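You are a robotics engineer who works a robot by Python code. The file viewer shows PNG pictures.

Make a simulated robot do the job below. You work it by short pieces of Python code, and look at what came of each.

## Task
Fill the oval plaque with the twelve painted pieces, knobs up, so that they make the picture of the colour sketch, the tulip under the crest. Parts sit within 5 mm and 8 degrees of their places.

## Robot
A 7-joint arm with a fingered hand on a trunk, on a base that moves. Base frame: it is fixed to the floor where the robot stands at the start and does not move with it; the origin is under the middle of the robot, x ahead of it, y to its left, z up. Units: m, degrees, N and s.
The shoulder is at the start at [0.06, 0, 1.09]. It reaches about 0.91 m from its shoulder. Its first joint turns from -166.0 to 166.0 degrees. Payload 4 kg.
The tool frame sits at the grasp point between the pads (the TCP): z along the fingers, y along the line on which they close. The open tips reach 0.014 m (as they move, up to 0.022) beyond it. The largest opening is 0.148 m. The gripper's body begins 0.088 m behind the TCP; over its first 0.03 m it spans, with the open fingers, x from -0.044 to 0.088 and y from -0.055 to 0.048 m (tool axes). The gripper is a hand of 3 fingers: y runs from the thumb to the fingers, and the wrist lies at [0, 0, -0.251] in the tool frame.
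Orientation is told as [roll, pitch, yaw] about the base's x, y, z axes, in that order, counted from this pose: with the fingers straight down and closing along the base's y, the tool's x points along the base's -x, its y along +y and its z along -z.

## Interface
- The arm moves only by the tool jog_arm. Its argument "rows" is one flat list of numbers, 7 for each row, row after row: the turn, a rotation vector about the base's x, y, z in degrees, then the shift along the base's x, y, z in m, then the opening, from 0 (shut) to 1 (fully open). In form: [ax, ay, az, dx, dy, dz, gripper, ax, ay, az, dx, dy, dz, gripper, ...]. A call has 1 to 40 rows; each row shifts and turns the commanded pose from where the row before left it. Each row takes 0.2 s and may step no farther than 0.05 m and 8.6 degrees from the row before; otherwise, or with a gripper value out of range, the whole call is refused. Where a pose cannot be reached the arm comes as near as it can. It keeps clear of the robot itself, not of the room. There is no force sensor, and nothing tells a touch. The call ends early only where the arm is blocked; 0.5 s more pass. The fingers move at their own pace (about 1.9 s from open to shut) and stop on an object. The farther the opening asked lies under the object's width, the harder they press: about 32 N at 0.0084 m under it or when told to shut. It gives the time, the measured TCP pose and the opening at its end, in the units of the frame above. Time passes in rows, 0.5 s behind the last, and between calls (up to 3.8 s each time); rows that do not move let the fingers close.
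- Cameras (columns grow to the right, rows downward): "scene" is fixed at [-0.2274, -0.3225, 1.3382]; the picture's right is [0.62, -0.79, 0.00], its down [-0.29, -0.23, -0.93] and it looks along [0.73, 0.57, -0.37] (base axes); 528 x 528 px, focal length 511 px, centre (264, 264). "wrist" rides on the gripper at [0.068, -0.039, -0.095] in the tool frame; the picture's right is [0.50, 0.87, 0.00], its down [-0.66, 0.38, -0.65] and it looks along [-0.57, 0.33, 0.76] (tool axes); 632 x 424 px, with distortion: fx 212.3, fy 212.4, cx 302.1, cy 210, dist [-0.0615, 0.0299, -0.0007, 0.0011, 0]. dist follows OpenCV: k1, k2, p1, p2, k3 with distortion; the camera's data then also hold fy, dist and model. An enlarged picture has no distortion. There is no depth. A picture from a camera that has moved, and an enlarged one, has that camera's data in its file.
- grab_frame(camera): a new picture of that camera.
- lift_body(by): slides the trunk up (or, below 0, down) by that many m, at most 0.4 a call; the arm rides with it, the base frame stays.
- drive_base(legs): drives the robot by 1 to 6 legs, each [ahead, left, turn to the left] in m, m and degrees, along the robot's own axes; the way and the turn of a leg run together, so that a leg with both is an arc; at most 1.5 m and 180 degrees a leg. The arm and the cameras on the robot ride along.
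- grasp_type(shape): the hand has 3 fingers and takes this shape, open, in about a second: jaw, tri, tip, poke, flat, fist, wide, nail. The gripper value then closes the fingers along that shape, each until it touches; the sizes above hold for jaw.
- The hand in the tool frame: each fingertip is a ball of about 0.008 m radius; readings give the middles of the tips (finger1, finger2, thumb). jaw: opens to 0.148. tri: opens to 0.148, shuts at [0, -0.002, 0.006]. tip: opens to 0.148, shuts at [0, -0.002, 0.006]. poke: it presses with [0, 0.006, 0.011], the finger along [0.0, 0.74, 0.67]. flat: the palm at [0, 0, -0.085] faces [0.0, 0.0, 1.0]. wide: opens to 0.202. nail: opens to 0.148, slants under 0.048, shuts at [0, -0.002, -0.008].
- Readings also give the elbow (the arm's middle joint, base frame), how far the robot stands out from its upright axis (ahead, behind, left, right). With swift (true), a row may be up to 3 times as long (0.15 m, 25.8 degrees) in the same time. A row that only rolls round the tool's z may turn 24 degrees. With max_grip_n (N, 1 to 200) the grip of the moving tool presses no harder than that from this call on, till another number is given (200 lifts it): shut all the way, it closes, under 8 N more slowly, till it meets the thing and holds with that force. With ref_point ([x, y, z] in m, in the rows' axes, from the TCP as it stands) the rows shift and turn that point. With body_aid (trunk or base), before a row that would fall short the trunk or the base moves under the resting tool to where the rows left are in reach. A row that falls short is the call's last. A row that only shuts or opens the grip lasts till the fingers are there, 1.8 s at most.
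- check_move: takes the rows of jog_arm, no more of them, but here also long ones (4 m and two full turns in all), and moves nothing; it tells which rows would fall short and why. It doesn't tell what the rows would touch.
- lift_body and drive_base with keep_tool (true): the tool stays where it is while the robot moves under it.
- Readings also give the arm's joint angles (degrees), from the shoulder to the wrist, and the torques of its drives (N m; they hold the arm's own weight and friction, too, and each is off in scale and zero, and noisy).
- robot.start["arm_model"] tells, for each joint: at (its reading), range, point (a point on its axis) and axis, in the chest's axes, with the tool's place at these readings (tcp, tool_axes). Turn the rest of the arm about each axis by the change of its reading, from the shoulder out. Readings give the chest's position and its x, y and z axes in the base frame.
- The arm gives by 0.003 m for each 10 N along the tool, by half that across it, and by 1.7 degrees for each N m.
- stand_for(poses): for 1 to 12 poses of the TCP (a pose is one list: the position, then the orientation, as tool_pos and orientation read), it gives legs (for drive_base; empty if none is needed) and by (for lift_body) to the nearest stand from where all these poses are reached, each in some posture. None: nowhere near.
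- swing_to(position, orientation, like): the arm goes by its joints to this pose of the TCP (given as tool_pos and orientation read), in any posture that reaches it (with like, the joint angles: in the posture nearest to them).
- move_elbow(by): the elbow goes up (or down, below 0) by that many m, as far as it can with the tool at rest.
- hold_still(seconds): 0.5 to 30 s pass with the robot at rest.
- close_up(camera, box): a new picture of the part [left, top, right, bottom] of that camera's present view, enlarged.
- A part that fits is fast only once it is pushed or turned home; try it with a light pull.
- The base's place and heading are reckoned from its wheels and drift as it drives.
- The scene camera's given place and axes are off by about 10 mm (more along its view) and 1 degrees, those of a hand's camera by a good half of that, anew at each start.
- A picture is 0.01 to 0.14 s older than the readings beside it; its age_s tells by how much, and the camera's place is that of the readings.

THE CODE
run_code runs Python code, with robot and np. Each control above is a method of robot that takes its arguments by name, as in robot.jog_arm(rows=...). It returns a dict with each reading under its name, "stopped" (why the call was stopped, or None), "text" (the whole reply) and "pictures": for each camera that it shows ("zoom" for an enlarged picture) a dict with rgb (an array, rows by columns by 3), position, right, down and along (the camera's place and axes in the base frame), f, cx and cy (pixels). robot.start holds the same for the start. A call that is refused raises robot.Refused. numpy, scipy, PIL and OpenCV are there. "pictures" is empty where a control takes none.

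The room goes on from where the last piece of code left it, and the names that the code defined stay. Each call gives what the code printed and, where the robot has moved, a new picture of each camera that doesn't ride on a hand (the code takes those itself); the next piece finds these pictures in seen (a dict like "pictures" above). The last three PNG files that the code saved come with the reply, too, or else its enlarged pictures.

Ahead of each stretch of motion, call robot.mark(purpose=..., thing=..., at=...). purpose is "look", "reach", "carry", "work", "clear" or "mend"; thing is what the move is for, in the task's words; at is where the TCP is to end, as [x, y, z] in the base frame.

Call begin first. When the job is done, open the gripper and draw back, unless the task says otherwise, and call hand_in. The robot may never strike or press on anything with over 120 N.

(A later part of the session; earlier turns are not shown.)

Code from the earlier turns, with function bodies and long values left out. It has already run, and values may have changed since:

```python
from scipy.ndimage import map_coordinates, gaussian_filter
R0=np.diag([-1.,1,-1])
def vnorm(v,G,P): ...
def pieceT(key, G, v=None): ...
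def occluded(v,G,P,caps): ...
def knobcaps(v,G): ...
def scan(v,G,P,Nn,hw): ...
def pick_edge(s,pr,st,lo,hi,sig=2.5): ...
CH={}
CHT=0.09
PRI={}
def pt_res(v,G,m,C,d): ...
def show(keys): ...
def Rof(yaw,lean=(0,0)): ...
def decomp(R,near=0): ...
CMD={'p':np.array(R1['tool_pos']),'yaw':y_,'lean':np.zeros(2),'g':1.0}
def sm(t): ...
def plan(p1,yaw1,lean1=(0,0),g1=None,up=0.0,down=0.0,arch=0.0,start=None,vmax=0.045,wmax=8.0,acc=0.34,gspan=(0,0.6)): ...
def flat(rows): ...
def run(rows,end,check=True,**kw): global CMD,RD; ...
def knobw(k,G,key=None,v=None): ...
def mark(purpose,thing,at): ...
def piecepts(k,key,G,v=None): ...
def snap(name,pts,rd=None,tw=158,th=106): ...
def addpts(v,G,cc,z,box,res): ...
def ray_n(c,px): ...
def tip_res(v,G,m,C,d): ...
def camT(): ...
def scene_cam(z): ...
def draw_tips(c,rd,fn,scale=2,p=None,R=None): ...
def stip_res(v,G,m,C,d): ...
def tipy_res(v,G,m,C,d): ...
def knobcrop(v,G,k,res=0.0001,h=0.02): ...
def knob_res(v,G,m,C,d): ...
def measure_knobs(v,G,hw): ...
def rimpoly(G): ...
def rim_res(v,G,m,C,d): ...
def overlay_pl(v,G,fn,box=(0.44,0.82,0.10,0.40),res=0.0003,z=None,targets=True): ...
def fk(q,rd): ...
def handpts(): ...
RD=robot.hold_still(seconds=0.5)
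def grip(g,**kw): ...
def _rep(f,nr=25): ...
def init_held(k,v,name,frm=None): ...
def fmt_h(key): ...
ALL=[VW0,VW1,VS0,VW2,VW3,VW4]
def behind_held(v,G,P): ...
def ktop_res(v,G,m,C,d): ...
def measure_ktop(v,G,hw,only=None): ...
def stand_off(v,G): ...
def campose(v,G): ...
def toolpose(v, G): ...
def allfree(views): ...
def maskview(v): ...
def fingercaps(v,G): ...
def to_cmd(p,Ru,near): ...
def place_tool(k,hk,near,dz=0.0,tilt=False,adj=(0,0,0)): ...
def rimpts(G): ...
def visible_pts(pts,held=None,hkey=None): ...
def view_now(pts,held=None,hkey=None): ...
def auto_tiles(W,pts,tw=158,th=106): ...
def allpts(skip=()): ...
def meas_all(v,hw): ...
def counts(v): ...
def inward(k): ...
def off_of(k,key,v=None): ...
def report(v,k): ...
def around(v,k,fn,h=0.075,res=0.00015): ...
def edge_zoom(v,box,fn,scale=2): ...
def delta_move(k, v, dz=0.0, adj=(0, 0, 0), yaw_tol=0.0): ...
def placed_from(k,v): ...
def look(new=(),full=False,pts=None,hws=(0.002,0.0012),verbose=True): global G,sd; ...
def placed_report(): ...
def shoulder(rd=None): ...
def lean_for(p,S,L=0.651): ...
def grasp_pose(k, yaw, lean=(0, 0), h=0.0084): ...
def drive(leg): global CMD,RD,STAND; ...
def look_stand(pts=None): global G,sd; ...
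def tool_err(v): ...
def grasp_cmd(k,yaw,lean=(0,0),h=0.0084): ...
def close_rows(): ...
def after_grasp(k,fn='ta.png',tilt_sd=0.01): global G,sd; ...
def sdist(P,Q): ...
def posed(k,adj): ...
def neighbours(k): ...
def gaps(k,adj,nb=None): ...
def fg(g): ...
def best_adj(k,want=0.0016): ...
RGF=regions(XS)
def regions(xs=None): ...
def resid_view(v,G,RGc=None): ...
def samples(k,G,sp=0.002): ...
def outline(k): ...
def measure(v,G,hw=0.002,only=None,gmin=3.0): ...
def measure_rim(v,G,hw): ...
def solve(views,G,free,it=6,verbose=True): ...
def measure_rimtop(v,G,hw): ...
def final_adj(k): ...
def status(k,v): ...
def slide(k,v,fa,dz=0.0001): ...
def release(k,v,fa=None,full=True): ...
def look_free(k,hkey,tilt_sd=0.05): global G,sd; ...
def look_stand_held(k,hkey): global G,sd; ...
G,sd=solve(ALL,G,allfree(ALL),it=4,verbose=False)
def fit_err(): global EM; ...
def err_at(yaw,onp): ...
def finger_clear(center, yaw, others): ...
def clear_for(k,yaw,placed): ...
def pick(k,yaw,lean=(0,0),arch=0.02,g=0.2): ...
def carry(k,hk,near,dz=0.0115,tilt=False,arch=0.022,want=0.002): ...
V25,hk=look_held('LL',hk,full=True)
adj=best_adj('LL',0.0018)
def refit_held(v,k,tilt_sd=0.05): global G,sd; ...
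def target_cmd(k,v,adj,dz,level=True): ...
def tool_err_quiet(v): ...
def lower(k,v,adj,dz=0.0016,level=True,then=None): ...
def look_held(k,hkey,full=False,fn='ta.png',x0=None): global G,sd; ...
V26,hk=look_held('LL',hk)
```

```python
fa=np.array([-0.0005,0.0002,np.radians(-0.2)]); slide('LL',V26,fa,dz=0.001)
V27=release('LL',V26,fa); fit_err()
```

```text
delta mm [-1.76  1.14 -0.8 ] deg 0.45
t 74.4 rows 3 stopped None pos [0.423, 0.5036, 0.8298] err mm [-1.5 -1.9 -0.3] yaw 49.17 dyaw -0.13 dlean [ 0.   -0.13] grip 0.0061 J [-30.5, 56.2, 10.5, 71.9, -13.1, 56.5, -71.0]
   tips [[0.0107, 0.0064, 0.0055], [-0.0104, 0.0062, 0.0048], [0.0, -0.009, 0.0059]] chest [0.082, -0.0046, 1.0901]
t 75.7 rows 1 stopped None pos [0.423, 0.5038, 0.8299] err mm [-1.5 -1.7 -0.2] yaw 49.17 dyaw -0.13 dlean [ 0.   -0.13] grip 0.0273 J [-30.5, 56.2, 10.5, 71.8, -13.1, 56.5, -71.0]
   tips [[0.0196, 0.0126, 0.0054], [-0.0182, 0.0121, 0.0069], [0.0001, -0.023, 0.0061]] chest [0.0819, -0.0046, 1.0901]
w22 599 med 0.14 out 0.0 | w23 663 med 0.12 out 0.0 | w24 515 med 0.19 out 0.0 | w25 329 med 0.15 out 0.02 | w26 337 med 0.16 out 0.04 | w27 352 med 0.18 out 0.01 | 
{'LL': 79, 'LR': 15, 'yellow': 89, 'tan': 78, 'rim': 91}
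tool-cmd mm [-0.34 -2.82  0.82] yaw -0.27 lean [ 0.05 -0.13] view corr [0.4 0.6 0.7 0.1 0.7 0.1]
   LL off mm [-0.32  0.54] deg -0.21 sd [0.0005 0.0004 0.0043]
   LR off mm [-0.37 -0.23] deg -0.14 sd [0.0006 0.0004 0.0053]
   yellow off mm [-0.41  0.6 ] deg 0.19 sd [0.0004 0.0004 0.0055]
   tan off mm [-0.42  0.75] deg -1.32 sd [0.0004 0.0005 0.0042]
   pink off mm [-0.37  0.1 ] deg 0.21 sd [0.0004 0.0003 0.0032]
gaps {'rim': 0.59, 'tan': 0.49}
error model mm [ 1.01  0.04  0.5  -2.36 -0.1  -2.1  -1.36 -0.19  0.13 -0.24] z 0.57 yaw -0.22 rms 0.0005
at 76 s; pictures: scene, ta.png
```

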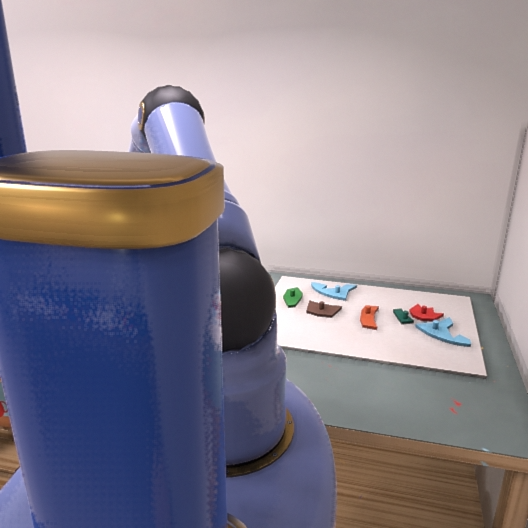

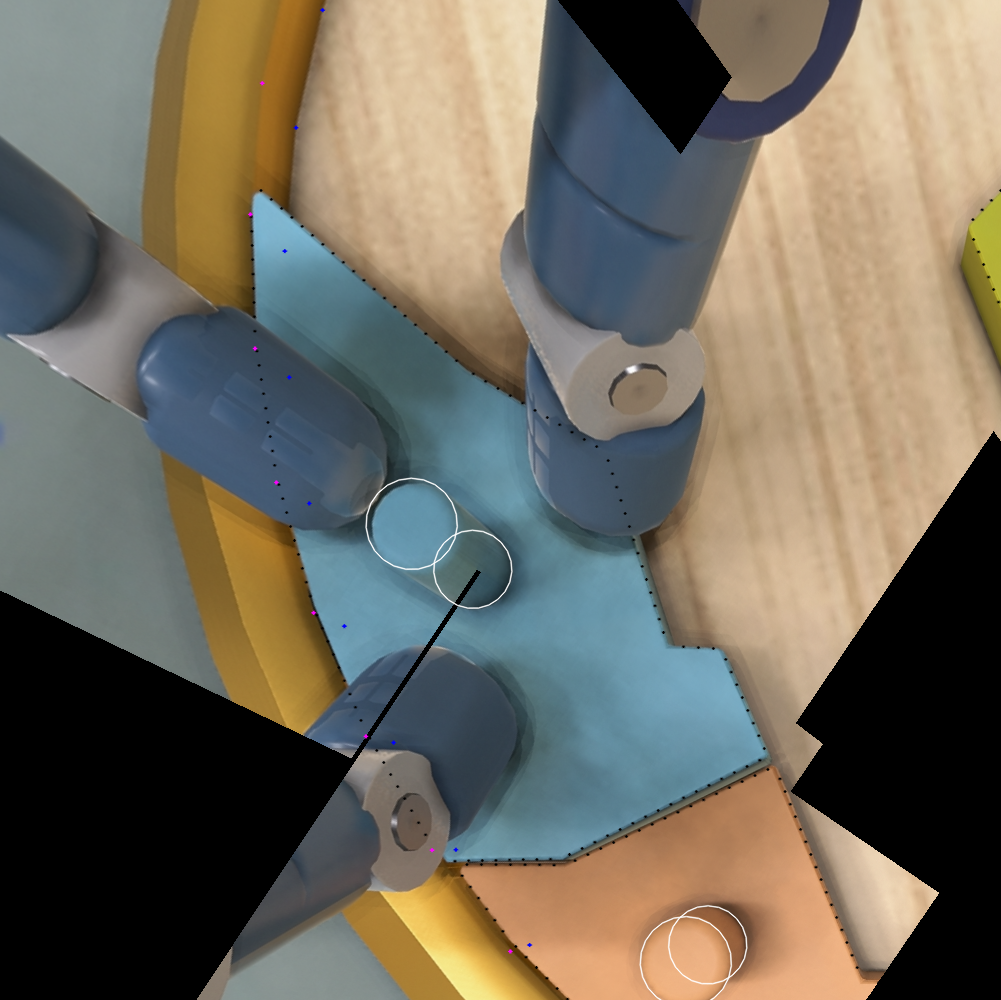

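```python
V28,hk=pick('brown',44)
assert 0.003<RD['grip_width']<0.014 and np.hypot(*G[hk][:2])<0.005 and sum(len(m['xy']) for m in V28.M if m.get('k')=='brown')>30
adj=carry('brown',hk,65,want=0.002)
V29,hk=look_held('brown',hk,full=True); placed_report()
adj=best_adj('brown',0.002); print(adj*1000,fg(gaps('brown',adj))); fa=final_adj('brown')
```

```text
t 79.9 rows 16 stopped None pos [0.6575, 0.201, 0.832] err mm [-1.4 -1.6  1. ] yaw 44.0 dyaw 0.01 dlean [-0.29 -0.28] grip 0.0055 J [10.6, 51.7, 9.7, 80.5, -10.7, 48.6, -107.6]
   tips [[0.01, 0.0065, 0.0071], [-0.0107, 0.0062, 0.0062], [0.0, -0.0117, 0.0071]] chest [0.083, -0.0054, 1.0886]
w28 620 med 0.37 out 0.0 | 
before closing h_brown_tmp knob xyz mm [  1.42   0.31 -15.32] yaw -119.27 tilt [-0.22  0.47]
{'UL': 96, 'LL': 73, 'LR': 58, 'green': 93, 'yellow': 5, 'orange': 76, 'brown': 96, 'tan': 54, 'pink': 69}
h_brown_w28 knob xyz mm [  1.25   0.18 -15.13] yaw -119.46 tilt [-0.22  0.38] sd [0.0002 0.0001 0.0054 0.0002 0.0069 0.0063]
tool-cmd mm [-1.18 -3.46  1.19] yaw -0.0 lean [-0.39 -0.34] view corr [ 0.4  0.6  0.3 -0.4  0.3 -0.6]
adj mm [-0.32  1.83] deg -0.22 gaps {'LL': 2.08, 'LR': 1.79, 'tan': 1.69, 'pink': 1.75} nominal {'LL': 1.99, 'LR': 1.22, 'tan': 1.6, 'pink': 1.06}
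target [0.4263 0.4184 0.8408] 64.23 [0. 0.]
t 82.6 rows 12 stopped None pos [0.4233, 0.4162, 0.8413] err mm [-3.  -2.2  0.5] yaw 64.3 dyaw -0.15 dlean [ 0.05 -0.13] grip 0.0054 J [-19.3, 43.1, 14.9, 97.4, -15.5, 41.4, -88.3]
   tips [[0.0098, 0.0057, 0.0059], [-0.0096, 0.0062, 0.006], [-0.0008, -0.0099, 0.0061]] chest [0.0831, -0.0052, 1.0883]
score 66.3 95 h_brown_w29 knob xyz mm [  1.52   1.28 -14.49] yaw -119.33 tilt [0.57 0.31] sd [0.0002 0.0001 0.006  0.0003 0.0096 0.0078]
tool-cmd mm [-0.94 -2.72  0.31] yaw -0.21 lean [-0.01 -0.2 ] view corr [-0.6  2.4  0.2 -0.5 -0.1  0.1]
piece off its place (puzzle axes) mm [-2.32  1.62 11.88] deg [ 0.73  0.19 -0.07]
w24 515 med 0.17 out 0.0 | w25 329 med 0.15 out 0.02 | w26 337 med 0.18 out 0.04 | w27 352 med 0.23 out 0.01 | w28 620 med 0.28 out 0.0 | w29 690 med 0.29 out 0.0 | 
h_brown_w29 knob xyz mm [  1.53   1.3  -14.61] yaw -119.28 tilt [0.49 0.35]
tool-cmd mm [-1.04 -2.73  0.33] yaw -0.19 lean [ 0.   -0.18] view corr [-0.3  1.9  0.3 -0.4 -0.1  0.1]
piece off its place (puzzle axes) mm [-2.37  1.64 11.87] deg [ 0.63  0.26 -0.  ]
{'LL': 98, 'LR': 118, 'yellow': 94, 'brown': 95, 'tan': 49, 'pink': 112, 'rim': 124}
gaps now {'LL': 0.01, 'LR': 3.77, 'tan': -0.39, 'pink': 3.13} torques [0.46, -18.14, 0.47, -4.85, 0.05, -0.09, -0.01]
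   LL off mm [-0.38  0.45] deg -0.15 sd [0.0004 0.0004 0.0038]
   LR off mm [-0.42 -0.14] deg -0.16 sd [0.0005 0.0003 0.0036]
   yellow off mm [-0.44  0.52] deg 0.17 sd [0.0004 0.0004 0.0054]
   tan off mm [-0.54  0.83] deg -1.42 sd [0.0004 0.0004 0.0038]
   pink off mm [-0.36  0.11] deg 0.21 sd [0.0004 0.0003 0.0031]
[-0.33957707  1.84919091 -1.81066365] {'LL': 2.08, 'LR': 1.77, 'tan': 1.68, 'pink': 1.77}
final adj mm [ 0.   -0.69] deg -0.01 {'LL': 1.91, 'LR': 1.02, 'tan': 1.24, 'pink': 0.97} future {'orange': 1.69}
at 83 s; pictures: scene, ta.png
```

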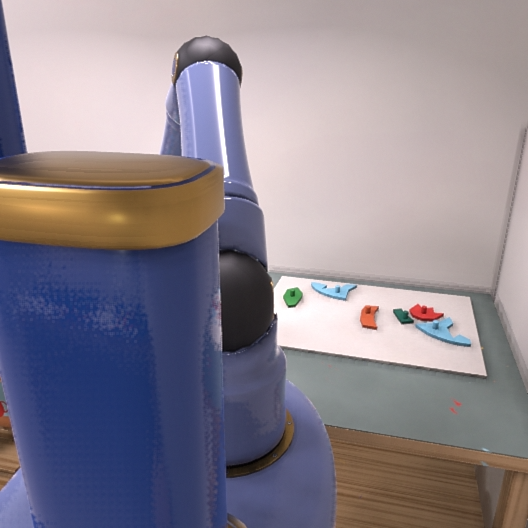

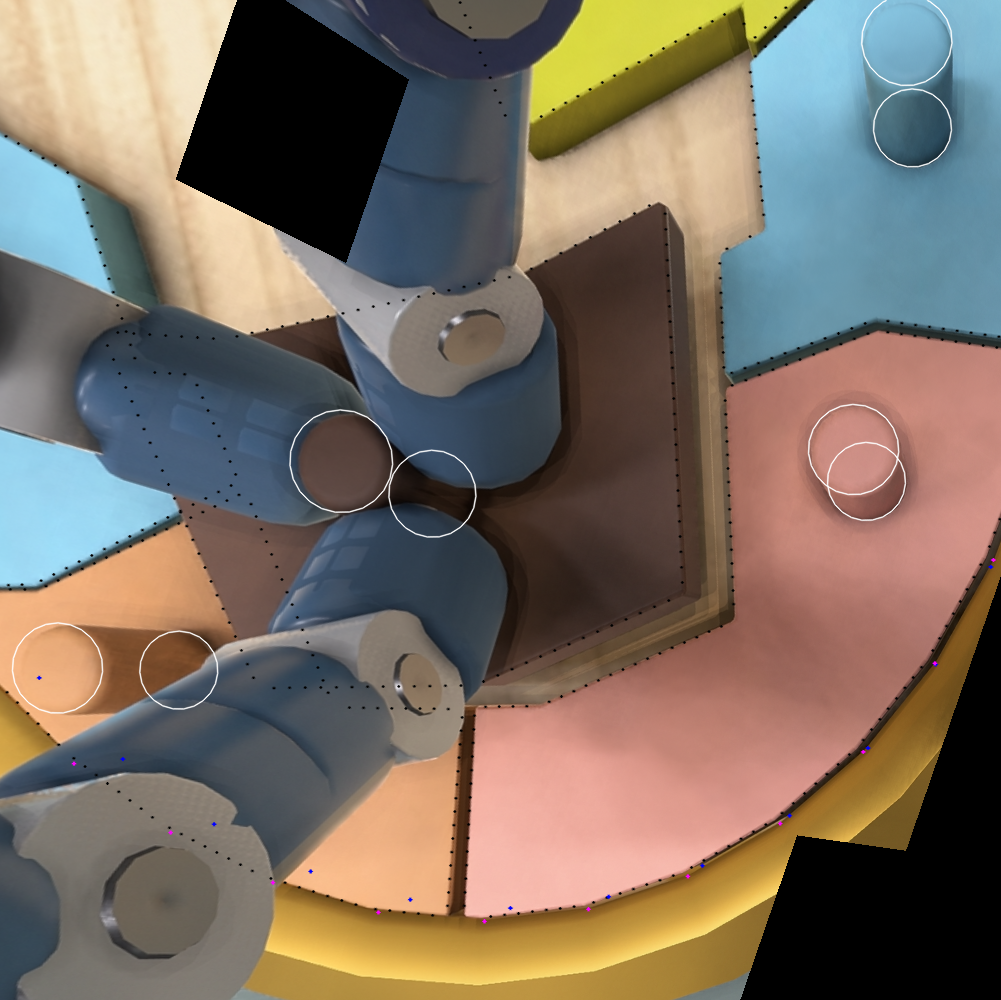

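```python
fa=np.array([-0.0002,-0.0006,0.0])
lower('brown',V29,adj,dz=0.0014,then=fa)
V30,hk=look_held('brown',hk)
```

```text
delta mm [  1.34  -1.54 -10.47] deg -0.1 lean [0. 0.]
t 84.5 rows 9 stopped None pos [0.4234, 0.4138, 0.8299] err mm [-2.3 -1.6 -0.4] yaw 64.3 dyaw -0.15 dlean [ 0.05 -0.13] grip 0.0055 J [-19.3, 43.9, 14.6, 98.2, -16.0, 39.8, -88.1]
   tips [[0.0092, 0.0064, 0.0058], [-0.0096, 0.0062, 0.006], [-0.0008, -0.0099, 0.0061]] chest [0.083, -0.0053, 1.0883]
score 52.2 56 h_brown_w30 knob xyz mm [  1.74   1.56 -14.66] yaw -118.70 tilt [0.47 1.68] sd [0.0003 0.0001 0.0063 0.0003 0.0098 0.0089]
tool-cmd mm [-0.83 -2.92  0.46] yaw -0.2 lean [ 0.09 -0.22] view corr [-1.4  0.7  0.5 -1.  -0.8  0.1]
piece off its place (puzzle axes) mm [-0.26 -0.46  1.47] deg [0.7  1.62 0.57]
{'LL': 100, 'LR': 106, 'yellow': 85, 'brown': 56, 'tan': 50, 'pink': 74, 'rim': 140}
gaps now {'LL': 1.38, 'LR': 1.54, 'tan': 1.1, 'pink': 1.12} torques [-0.01, -17.92, 0.45, -4.92, 0.0, -0.04, 0.04]
at 85 s; pictures: scene, ta.png
```

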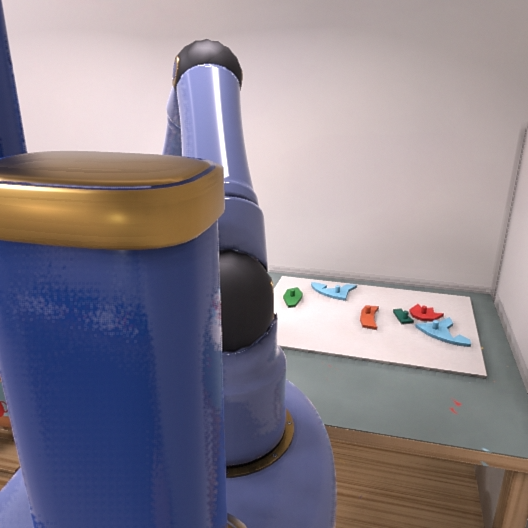

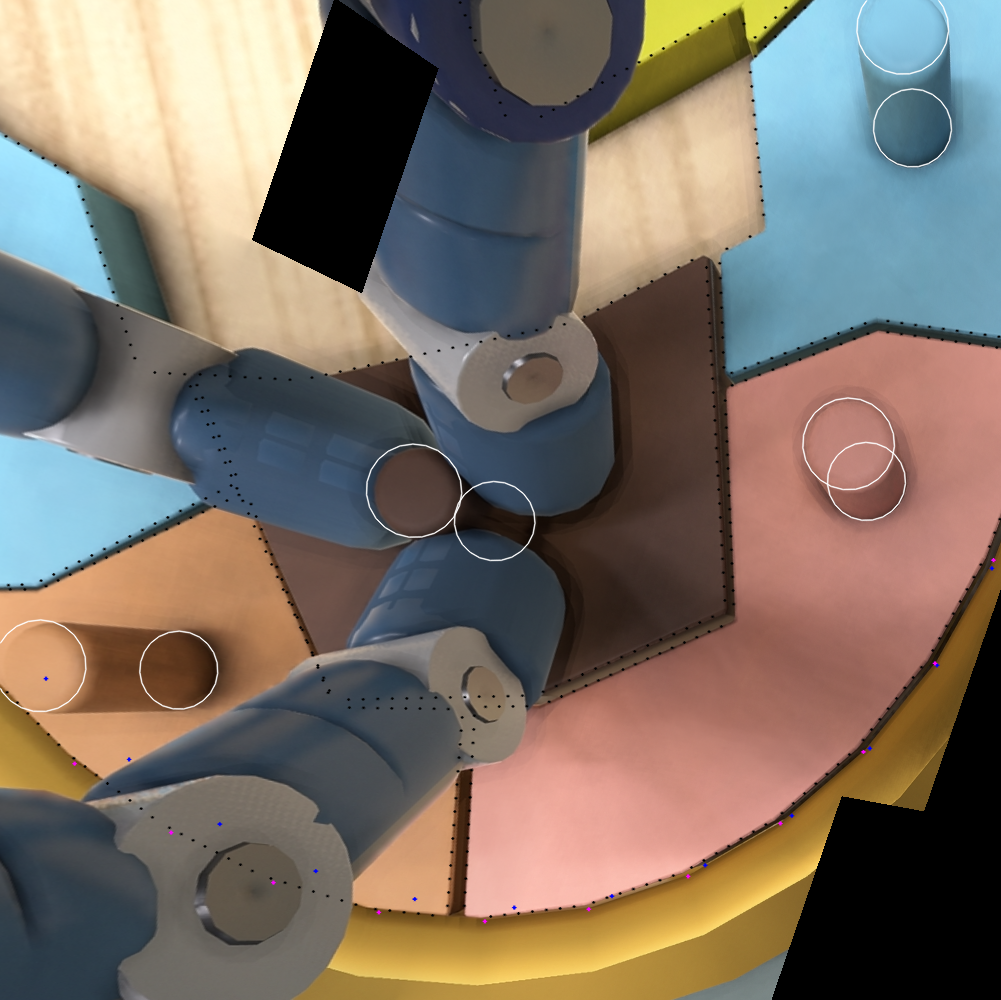

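```python
V31=release('brown',V30); fit_err()
print(clear_for('orange',12,['pink','tan','yellow','LR','LL','brown']))
adj=best_adj('orange',0.002); print(adj*1000,fg(gaps('orange',adj)))
```

```text
t 86.1 rows 1 stopped None pos [0.4236, 0.4139, 0.8301] err mm [-2.1 -1.5 -0.2] yaw 64.3 dyaw -0.15 dlean [ 0.05 -0.13] grip 0.0302 J [-19.3, 43.9, 14.6, 98.2, -16.0, 39.8, -88.1]
   tips [[0.0192, 0.0118, 0.0059], [-0.0206, 0.0112, 0.0062], [0.0001, -0.0224, 0.006]] chest [0.0831, -0.0053, 1.0883]
w26 337 med 0.19 out 0.03 | w27 352 med 0.25 out 0.01 | w28 620 med 0.27 out 0.0 | w29 690 med 0.23 out 0.0 | w30 611 med 0.21 out 0.01 | w31 617 med 0.25 out 0.01 | 
{'LL': 100, 'LR': 115, 'yellow': 63, 'brown': 60, 'tan': 58, 'pink': 86, 'rim': 135}
tool-cmd mm [-0.87 -2.66  0.68] yaw -0.2 lean [ 0.11 -0.22] view corr [-0.8  1.   0.7 -0.8 -0.8  0.1]
   LL off mm [-0.42  0.42] deg -0.13 sd [0.0004 0.0004 0.0035]
   LR off mm [-0.48 -0.15] deg -0.15 sd [0.0004 0.0003 0.0031]
   yellow off mm [-0.48  0.43] deg 0.2 sd [0.0004 0.0004 0.0052]
   brown off mm [ 0.16 -0.36] deg -1.82 sd [0.0005 0.0006 0.009 ]
   tan off mm [-0.65  0.89] deg -1.48 sd [0.0004 0.0004 0.0036]
   pink off mm [-0.38  0.11] deg 0.21 sd [0.0004 0.0003 0.003 ]
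gaps {'LL': 2.81, 'LR': -0.29, 'tan': 1.9, 'pink': 0.27}
error model mm [ 0.97 -0.    0.43 -2.42 -0.37 -1.96 -1.3  -0.05  0.11 -0.1 ] z 0.63 yaw -0.2 rms 0.0005
(np.float64(24.7), np.float64(7.1), 114)
[ -0.85496295   1.2000341  -27.14553634] {'LL': 1.82, 'LR': 1.31, 'yellow': 1.12, 'brown': 1.41}
at 86 s; pictures: scene, ta.png
```

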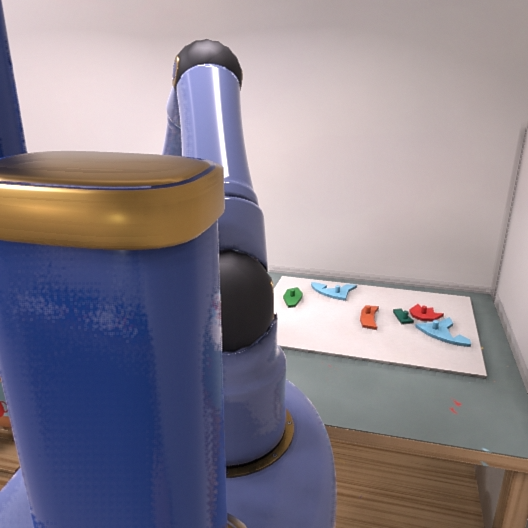

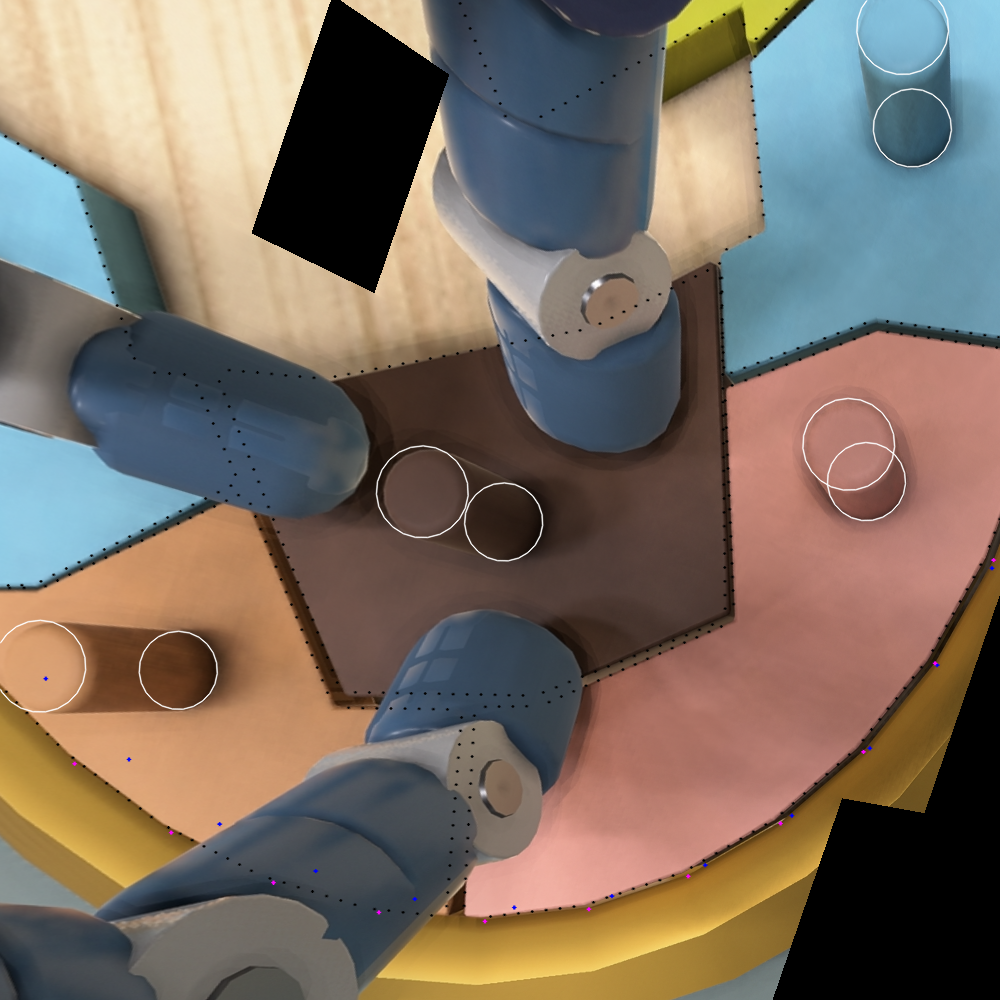

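```python
def pick_first(s,pr,st,lo,hi,sig=2.0):
    lg=np.log(pr+25.0)*100
    g=np.linalg.norm(gaussian_filter(np.gradient(lg,axis=1),(0,sig,0)),axis=2)*2
    win=(s[None]>=lo[:,None])&(s[None]<=hi[:,None]); pk=np.zeros_like(win); pk[:,1:-1]=(g[:,1:-1]>=g[:,:-2])&(g[:,1:-1]>=g[:,2:])
    gm=np.where(win&pk,g,0); cand=gm>np.maximum(3.5,0.2*gm.max(1))[:,None]; i=np.argmax(cand,1); ii=np.arange(len(i))
    # take the strongest peak within a bevel's width of the first
    near=cand&(s[None]<=s[i][:,None]+0.00035); i=np.clip(np.argmax(np.where(near,g,0),1),1,len(s)-2)
    a_,b_,c_=g[ii,i-1],g[ii,i],g[ii,i+1]; ok=cand.any(1)&(pr.sum(2).min(1)>3)
    return s[i]+st*np.clip(0.5*(a_-c_)/np.minimum(a_-2*b_+c_,-1e-6),-1,1),b_,ok,i
def _measure(v,G,hw=0.002,only=None,gmin=3.0):
    v.M=[m for m in v.M if not(m['type'] in('top','bot') and (only is None or m['k'] in only))]
    caps=knobcaps(v,G)+fingercaps(v,G); C,Rc=campose(v,G)
    for k,key in v.state.items():
        if only is not None and k not in only: continue
        S=samples(k,G); R,t=pieceT(key,G,v)
        P=np.c_[S[:,:2],np.zeros(len(S))]@R.T+t; Nn=np.c_[S[:,2:4],np.zeros(len(S))]@R.T
        fr=((P-C)@Rc[2]>0.03)&~occluded(v,G,P,caps)
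        if fr.sum()<3: continue
        S,P,Nn=S[fr],P[fr],Nn[fr]
        D=C-P; off=G['th'][0]*np.sum(D*Nn,1)/(D@R[:,2])
        kb=R@np.r_[G['k_'+k],0]+t
        inpl=key[0]=='q' or (key[0] in 'hf' and kb[2]-G['zf'][0]-G['th'][0]<0.007 and np.linalg.norm(t[:2]-G['pl'][:2])<0.03)
        free=np.ones(len(S),bool)
        if inpl:
            for qq in (S[:,:2]+S[:,2:4]*(0.003+np.maximum(off,0))[:,None],S[:,:2]+S[:,2:4]*0.0035):
                free&=np.hypot(qq[:,0],qq[:,1]/1.3)<G['s'][0]*0.995
                for k2,key2 in v.state.items():
                    if k2!=k and (key2[0]=='q' or k2==v.held): free&=sdist(qq,RGF[k2]*G['s'][0])>0
        for typ in ('top','bot'):
            Pz=P-(R[:,2]*G['th'][0] if typ=='bot' else 0)
            if typ=='bot' and not ((off>0)&free).any(): continue
            s,pr,st=scan(v,G,Pz,Nn,hw)
            if typ=='top':
                lo=np.full(len(S),-hw); hi=np.where(off>0,np.minimum(hw,off/2),hw); use=(off<0)|(off>0.002)
                e,g,ok,i=pick_edge(s,pr,st,lo,hi)
                if not free.all():
                    e2,g2,ok2,i2=pick_first(s,pr,st,lo,np.full(len(S),hw))
                    e,g,ok,i=[np.where(free,a_,b_) for a_,b_ in ((e,e2),(g,g2),(ok,ok2),(i,i2))]; use=np.where(free,use,(off<0)|(off>0.001))
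            else:
                hi=np.full(len(S),hw); lo=np.where(off>0.002,-np.minimum(hw,off/2),-hw); use=(off>0)&free
                e,g,ok,i=pick_edge(s,300*pr/(pr.sum(2,keepdims=True)+10)+0.01,st,lo,hi); g=g*2; ok&=(pr.sum(2).min(1)>3)&~occluded(v,G,Pz,caps)
            ins=pr[np.arange(len(S)),np.clip(i-8,0,None)]; ch=ins/(ins.sum(1,keepdims=True)+1e-6)
            ok&=use&(g>gmin)&(np.linalg.norm(ch-CH[k],axis=1)<CHT*(1 if typ=='top' else 1.4))
            if v.held and v.held!=k and ok.any(): ok&=~behind_held(v,G,Pz)
            if ok.sum()>=3:
                v.M.append(dict(type=typ,k=k,key=key,xy=vnorm(v,G,(Pz+e[:,None]*Nn)[ok]),i=S[ok,4].astype(int),ch=ch[ok],sig=np.hypot(0.00012,st*1.5)))
for hw in (0.0015,0.001,0.0008):
    meas_all(V31,hw); G,sd=solve([V31],G,['q_brown'],verbose=False)
d,e=off_of('brown','q_brown'); print(counts(V31),d*1000,np.degrees(e),fg(gaps('brown',(d[0],d[1],e[2]))))
for v in ALL[8:]: meas_all(v,0.0009)
G,sd=solve(ALL,G,allfree(ALL),it=5); placed_report(); show(['c','ch','s','th','zf'])
d,e=off_of('brown','q_brown'); print(fg(gaps('brown',(d[0],d[1],e[2]))))
adj=best_adj('orange',0.002); print(adj*1000,fg(gaps('orange',adj)))
_=around(V31,'brown','ta.png',h=0.055,res=0.0001); _=edge_zoom(V31,[180,70,338,176],'tb.png')
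```

```text
{'LL': 108, 'LR': 114, 'yellow': 63, 'brown': 74, 'tan': 59, 'pink': 88, 'rim': 135} [ 0.06683246 -0.20878326  0.        ] [0.         0.         0.05197812] {'LL': 2.07, 'LR': 1.03, 'tan': 1.71, 'pink': 0.95}
w26 349 med 0.19 out 0.03 | w27 374 med 0.24 out 0.05 | w28 682 med 0.28 out 0.02 | w29 699 med 0.25 out 0.0 | w30 638 med 0.23 out 0.01 | w31 642 med 0.25 out 0.01 | 
   LL off mm [-0.55  0.44] deg -0.22 sd [0.0004 0.0004 0.0034]
   LR off mm [-0.48 -0.32] deg -0.23 sd [0.0004 0.0003 0.0031]
   yellow off mm [-0.47  0.29] deg 0.15 sd [0.0004 0.0004 0.0052]
   brown off mm [-0.08 -0.23] deg -0.12 sd [0.0005 0.0006 0.0086]
   tan off mm [-0.79  0.78] deg -1.37 sd [0.0004 0.0004 0.0035]
   pink off mm [-0.47 -0.06] deg 0.1 sd [0.0004 0.0003 0.003 ]
c [0.00086] +- [4.e-05]
ch [0.00025] +- [4.e-05]
s [0.10041] +- [0.00011]
th [0.00769] +- [7.e-05]
zf [0.80709] +- [0.00021]
{'LL': 2.13, 'LR': 1.03, 'tan': 1.76, 'pink': 0.95}
[-0.56174603  0.4237862  -7.85498504] {'LL': 1.56, 'LR': 1.59, 'yellow': 1.24, 'brown': 1.51}
at 86 s; pictures: ta.png, tb.png
```

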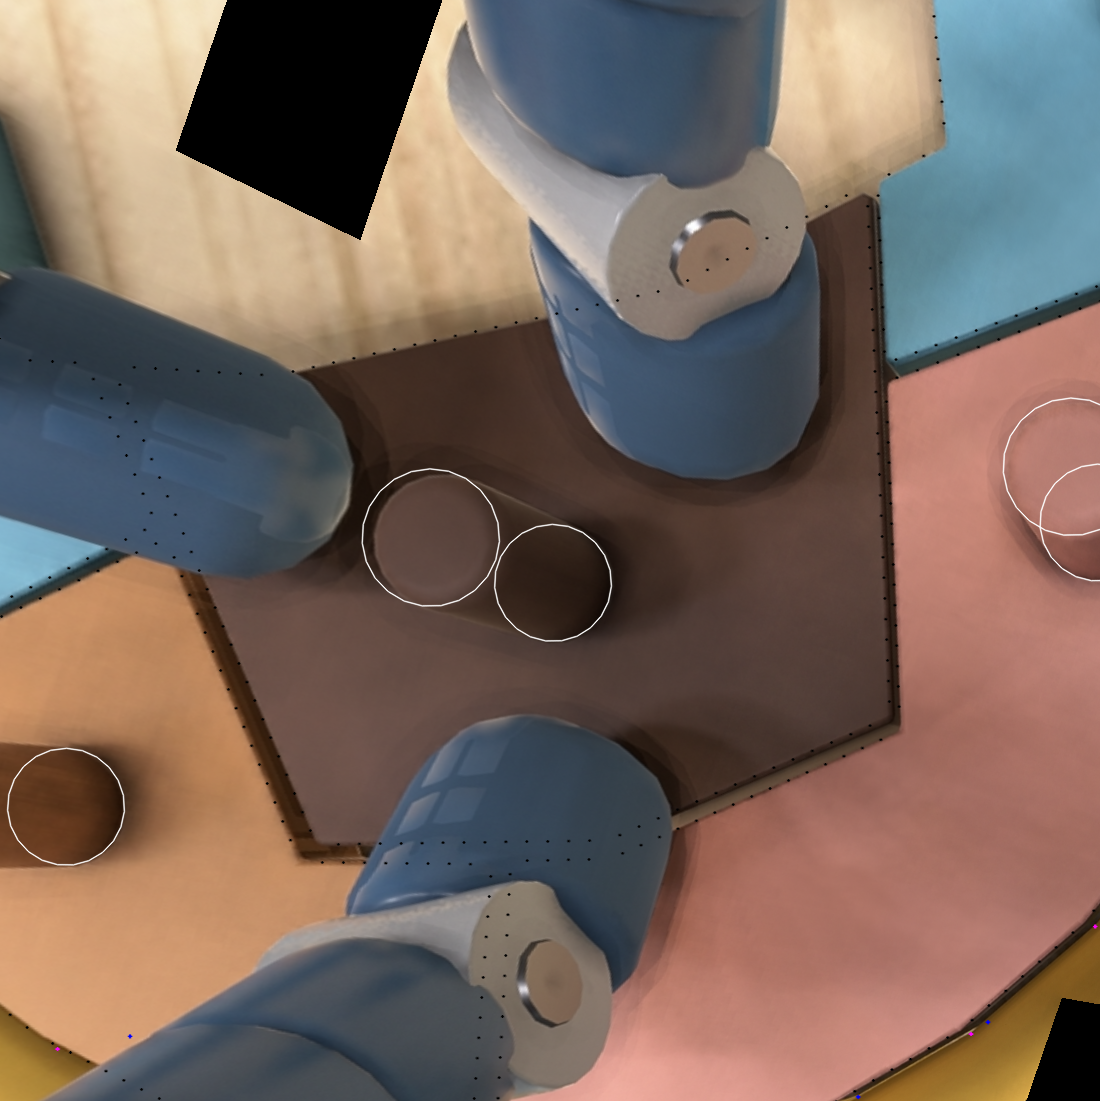

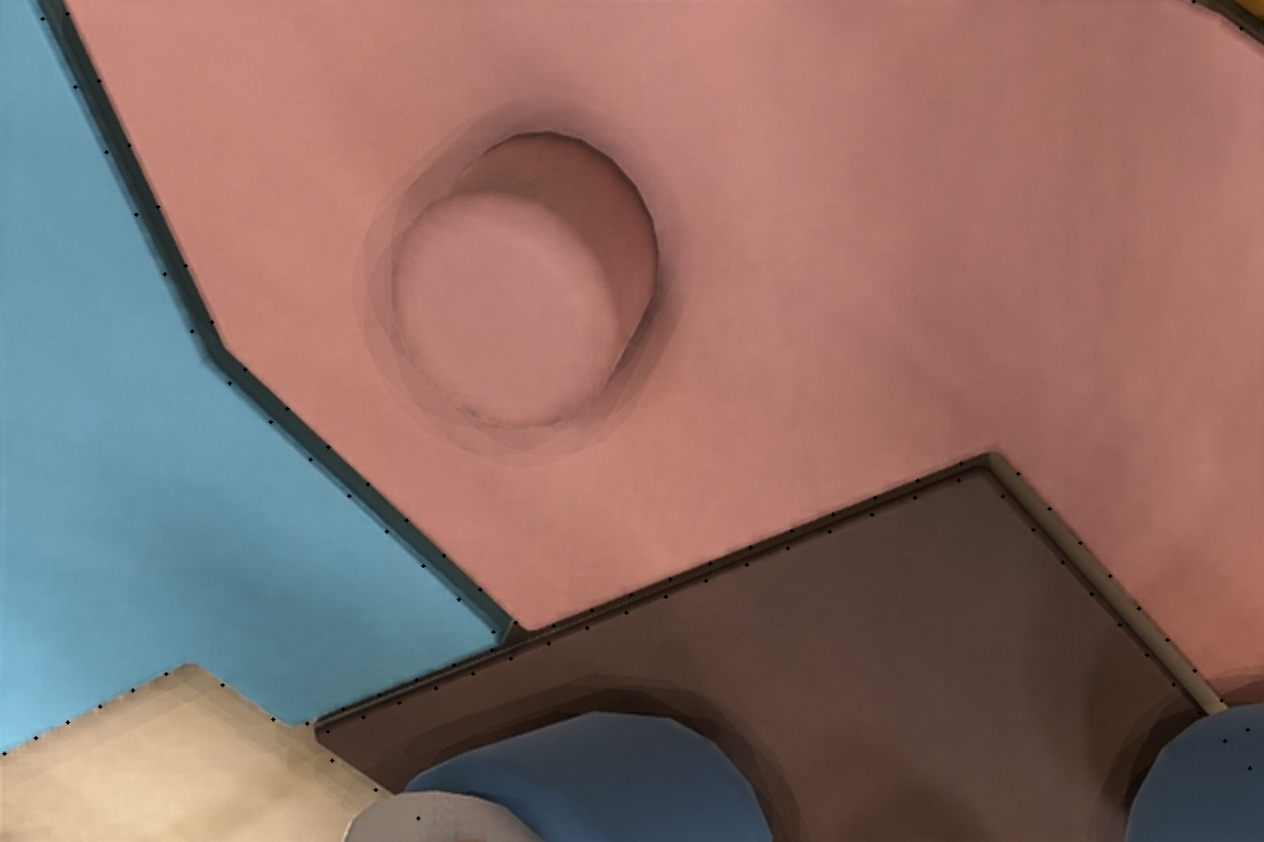

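```python
def held_ok(k,v,hk): return 0.003<RD['grip_width']<0.014 and np.hypot(*G[hk][:2])<0.005 and sum(len(m['xy']) for m in v.M if m.get('k')==k)>30
V32,hk=pick('orange',12)
assert held_ok('orange',V32,hk)
adj=carry('orange',hk,114,want=0.002)
V33,hk=look_held('orange',hk,full=True); placed_report()
adj=best_adj('orange',0.002); print(adj*1000,fg(gaps('orange',adj))); fa=final_adj('orange')
```

```text
t 90.6 rows 17 stopped None pos [0.7045, 0.1101, 0.8313] err mm [ 0.4 -1.5  0.4] yaw 11.9 dyaw -0.1 dlean [-0.06 -0.22] grip 0.0091 J [16.4, 55.0, 2.8, 73.1, -3.0, 51.9, -90.9]
   tips [[0.0103, 0.0058, 0.0058], [-0.0104, 0.0053, 0.0057], [-0.0004, -0.0133, 0.0057]] chest [0.0831, -0.0053, 1.0891]
w32 524 med 0.41 out 0.0 | 
before closing h_orange_tmp knob xyz mm [  0.32  -0.04 -14.8 ] yaw -168.76 tilt [-0.09 -0.1 ]
{'UL': 151, 'UR': 54, 'red': 117, 'stem': 69, 'green': 60, 'orange': 73}
h_orange_w32 knob xyz mm [  1.01  -0.   -15.07] yaw -168.81 tilt [-0.12  0.09] sd [0.0002 0.0002 0.0042 0.0002 0.0085 0.0083]
tool-cmd mm [-1.06 -2.03  0.73] yaw -0.13 lean [-0.04 -0.13] view corr [ 0.1 -0.   0.7 -0.6  0.7 -0.1]
adj mm [-0.56  0.42] deg -0.45 gaps {'LL': 1.56, 'LR': 1.59, 'yellow': 1.24, 'brown': 1.51} nominal {'LL': 1.11, 'LR': 1.45, 'yellow': 1.45, 'brown': 1.23}
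target [0.4526 0.451  0.8407] 113.43 [0. 0.]
t 94.6 rows 18 stopped None pos [0.4512, 0.449, 0.8414] err mm [-1.4 -2.   0.7] yaw 113.4 dyaw -0.23 dlean [ 0.08 -0.18] grip 0.009 J [-13.0, 50.6, 25.8, 86.0, -26.4, 49.3, -131.6]
   tips [[0.01, 0.006, 0.0047], [-0.0105, 0.0061, 0.0053], [0.0001, -0.0107, 0.0051]] chest [0.0831, -0.0051, 1.0884]
score 62.3 74 h_orange_w33 knob xyz mm [  1.74   1.17 -15.05] yaw -168.45 tilt [ 0.05 -1.12] sd [0.0002 0.0002 0.0047 0.0004 0.0167 0.0177]
tool-cmd mm [ 0.74 -1.89  0.95] yaw -0.22 lean [ 0.15 -0.15] view corr [-0.   0.9 -0.9 -0.8  0.8 -0.1]
piece off its place (puzzle axes) mm [-2.3   0.63 11.84] deg [ 0.26 -1.08 -0.12]
w28 682 med 0.28 out 0.01 | w29 699 med 0.25 out 0.0 | w30 638 med 0.22 out 0.01 | w31 642 med 0.24 out 0.02 | w32 524 med 0.37 out 0.0 | w33 506 med 0.25 out 0.01 | 
h_orange_w33 knob xyz mm [  1.7    1.12 -14.9 ] yaw -168.47 tilt [-0.04 -0.91]
tool-cmd mm [ 0.7  -1.98  0.92] yaw -0.21 lean [ 0.16 -0.15] view corr [ 0.   0.8 -0.8 -0.7  0.8 -0.1]
piece off its place (puzzle axes) mm [-2.3   0.62 11.94] deg [ 0.17 -0.87 -0.12]
{'LL': 52, 'LR': 57, 'yellow': 45, 'orange': 74, 'brown': 19, 'tan': 53, 'pink': 112, 'rim': 94}
gaps now {'LL': 0.61, 'LR': 2.48, 'yellow': 0.36, 'brown': 1.31} torques [0.44, -19.33, 1.22, -5.08, -0.03, -0.11, 0.07]
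   LL off mm [-0.53  0.4 ] deg -0.22 sd [0.0004 0.0004 0.0034]
   LR off mm [-0.47 -0.33] deg -0.22 sd [0.0004 0.0003 0.0031]
   yellow off mm [-0.47  0.29] deg 0.16 sd [0.0004 0.0004 0.0052]
   brown off mm [-0.08 -0.31] deg -0.12 sd [0.0005 0.0006 0.0081]
   tan off mm [-0.78  0.76] deg -1.36 sd [0.0004 0.0004 0.0035]
   pink off mm [-0.46 -0.06] deg 0.11 sd [0.0004 0.0003 0.003 ]
[-0.54420728  0.40113114 -7.26911996] {'LL': 1.55, 'LR': 1.53, 'yellow': 1.22, 'brown': 1.54}
final adj mm [-0.06 -0.49] deg 0.04 {'LL': 0.62, 'LR': 0.97, 'yellow': 1.64, 'brown': 0.8} future {'stem': 1.76, 'green': 1.77}
at 95 s; pictures: scene, ta.png
```

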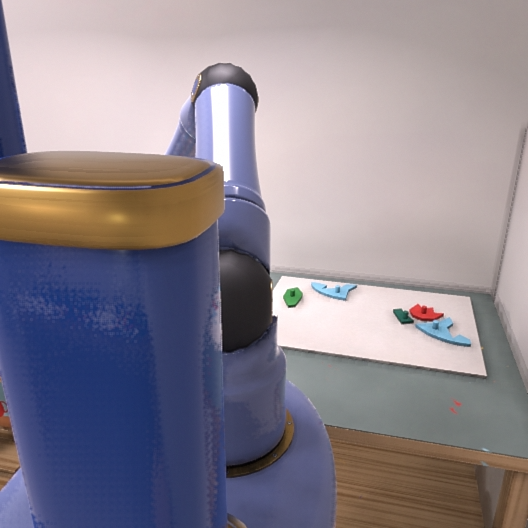

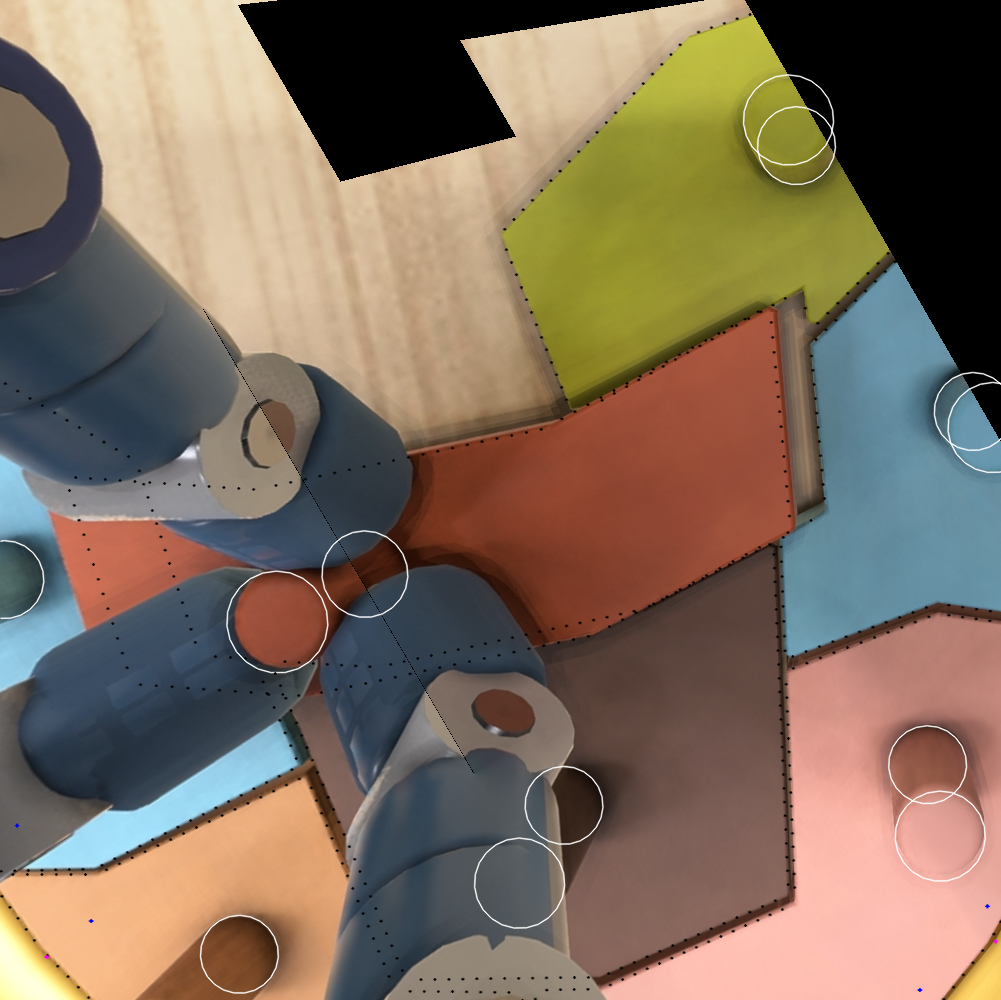

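```python
def refit_held(v,k,tilt_sd=0.07):
    global G,sd
    key=v.state[k]; PRI[key][1][4:]=tilt_sd; PRI[key][1][:2]=0.002; res_=[]; x0=G[key].copy()
    for dx,dy in [(0,0)]+[(r_*np.cos(a_),r_*np.sin(a_)) for r_ in (0.035,0.07) for a_ in np.arange(6)*np.pi/3]:
        G[key]=x0+[0,0,0,0,dx,dy]
        for hw in (0.003,0.0015,0.0008):
            measure(v,G,hw,only=[k]); measure_ktop(v,G,hw,only=[k]); M0=v.M; v.M=[m for m in M0 if m.get('k')==k]
            if v.M: G,sd=solve([v],G,[key],verbose=False,it=4)
            r_=resid_view(v,G); v.M=M0
        res_.append((np.sum(1/(1+r_**2)),G[key].copy(),len(r_)))
    res_.sort(key=lambda x:-x[0]); best=res_[0]; G[key]=best[1]
    print('tries',[(round(a_),tuple(np.degrees(b_[4:]).round(1).tolist())) for a_,b_,c_ in res_[::3]])
    meas_all(v,0.0008); G,sd=solve([v],G,['v_'+v.name,key],verbose=False)
    print('score',round(best[0],1),best[2],fmt_h(key),'sd',sd[key].round(4)); report(v,k)
refit_held(V33,'orange'); status('orange',V33); _=around(V33,'orange','ta.png')
_=edge_zoom(V33,[240,150,398,256],'tb.png'); _=edge_zoom(V33,[210,20,368,126],'tc.png')
```

```text
tries [(65, (-0.0, -1.0)), (65, (-0.0, -1.0)), (65, (-0.0, -1.0)), (65, (-0.0, -1.0)), (65, (-0.0, -1.0))]
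score 65.1 74 h_orange_w33 knob xyz mm [  1.7    1.12 -14.92] yaw -168.47 tilt [-0.01 -0.98] sd [0.0002 0.0002 0.0047 0.0004 0.0171 0.0182]
tool-cmd mm [ 0.7  -1.98  0.92] yaw -0.22 lean [ 0.16 -0.15] view corr [ 0.   0.8 -0.9 -0.7  0.8 -0.1]
piece off its place (puzzle axes) mm [-2.3   0.62 11.92] deg [ 0.2  -0.93 -0.13]
gaps now {'LL': 0.61, 'LR': 2.48, 'yellow': 0.36, 'brown': 1.31} torques [0.44, -19.33, 1.22, -5.08, -0.03, -0.11, 0.07]
at 95 s; pictures: ta.png, tb.png, tc.png
```

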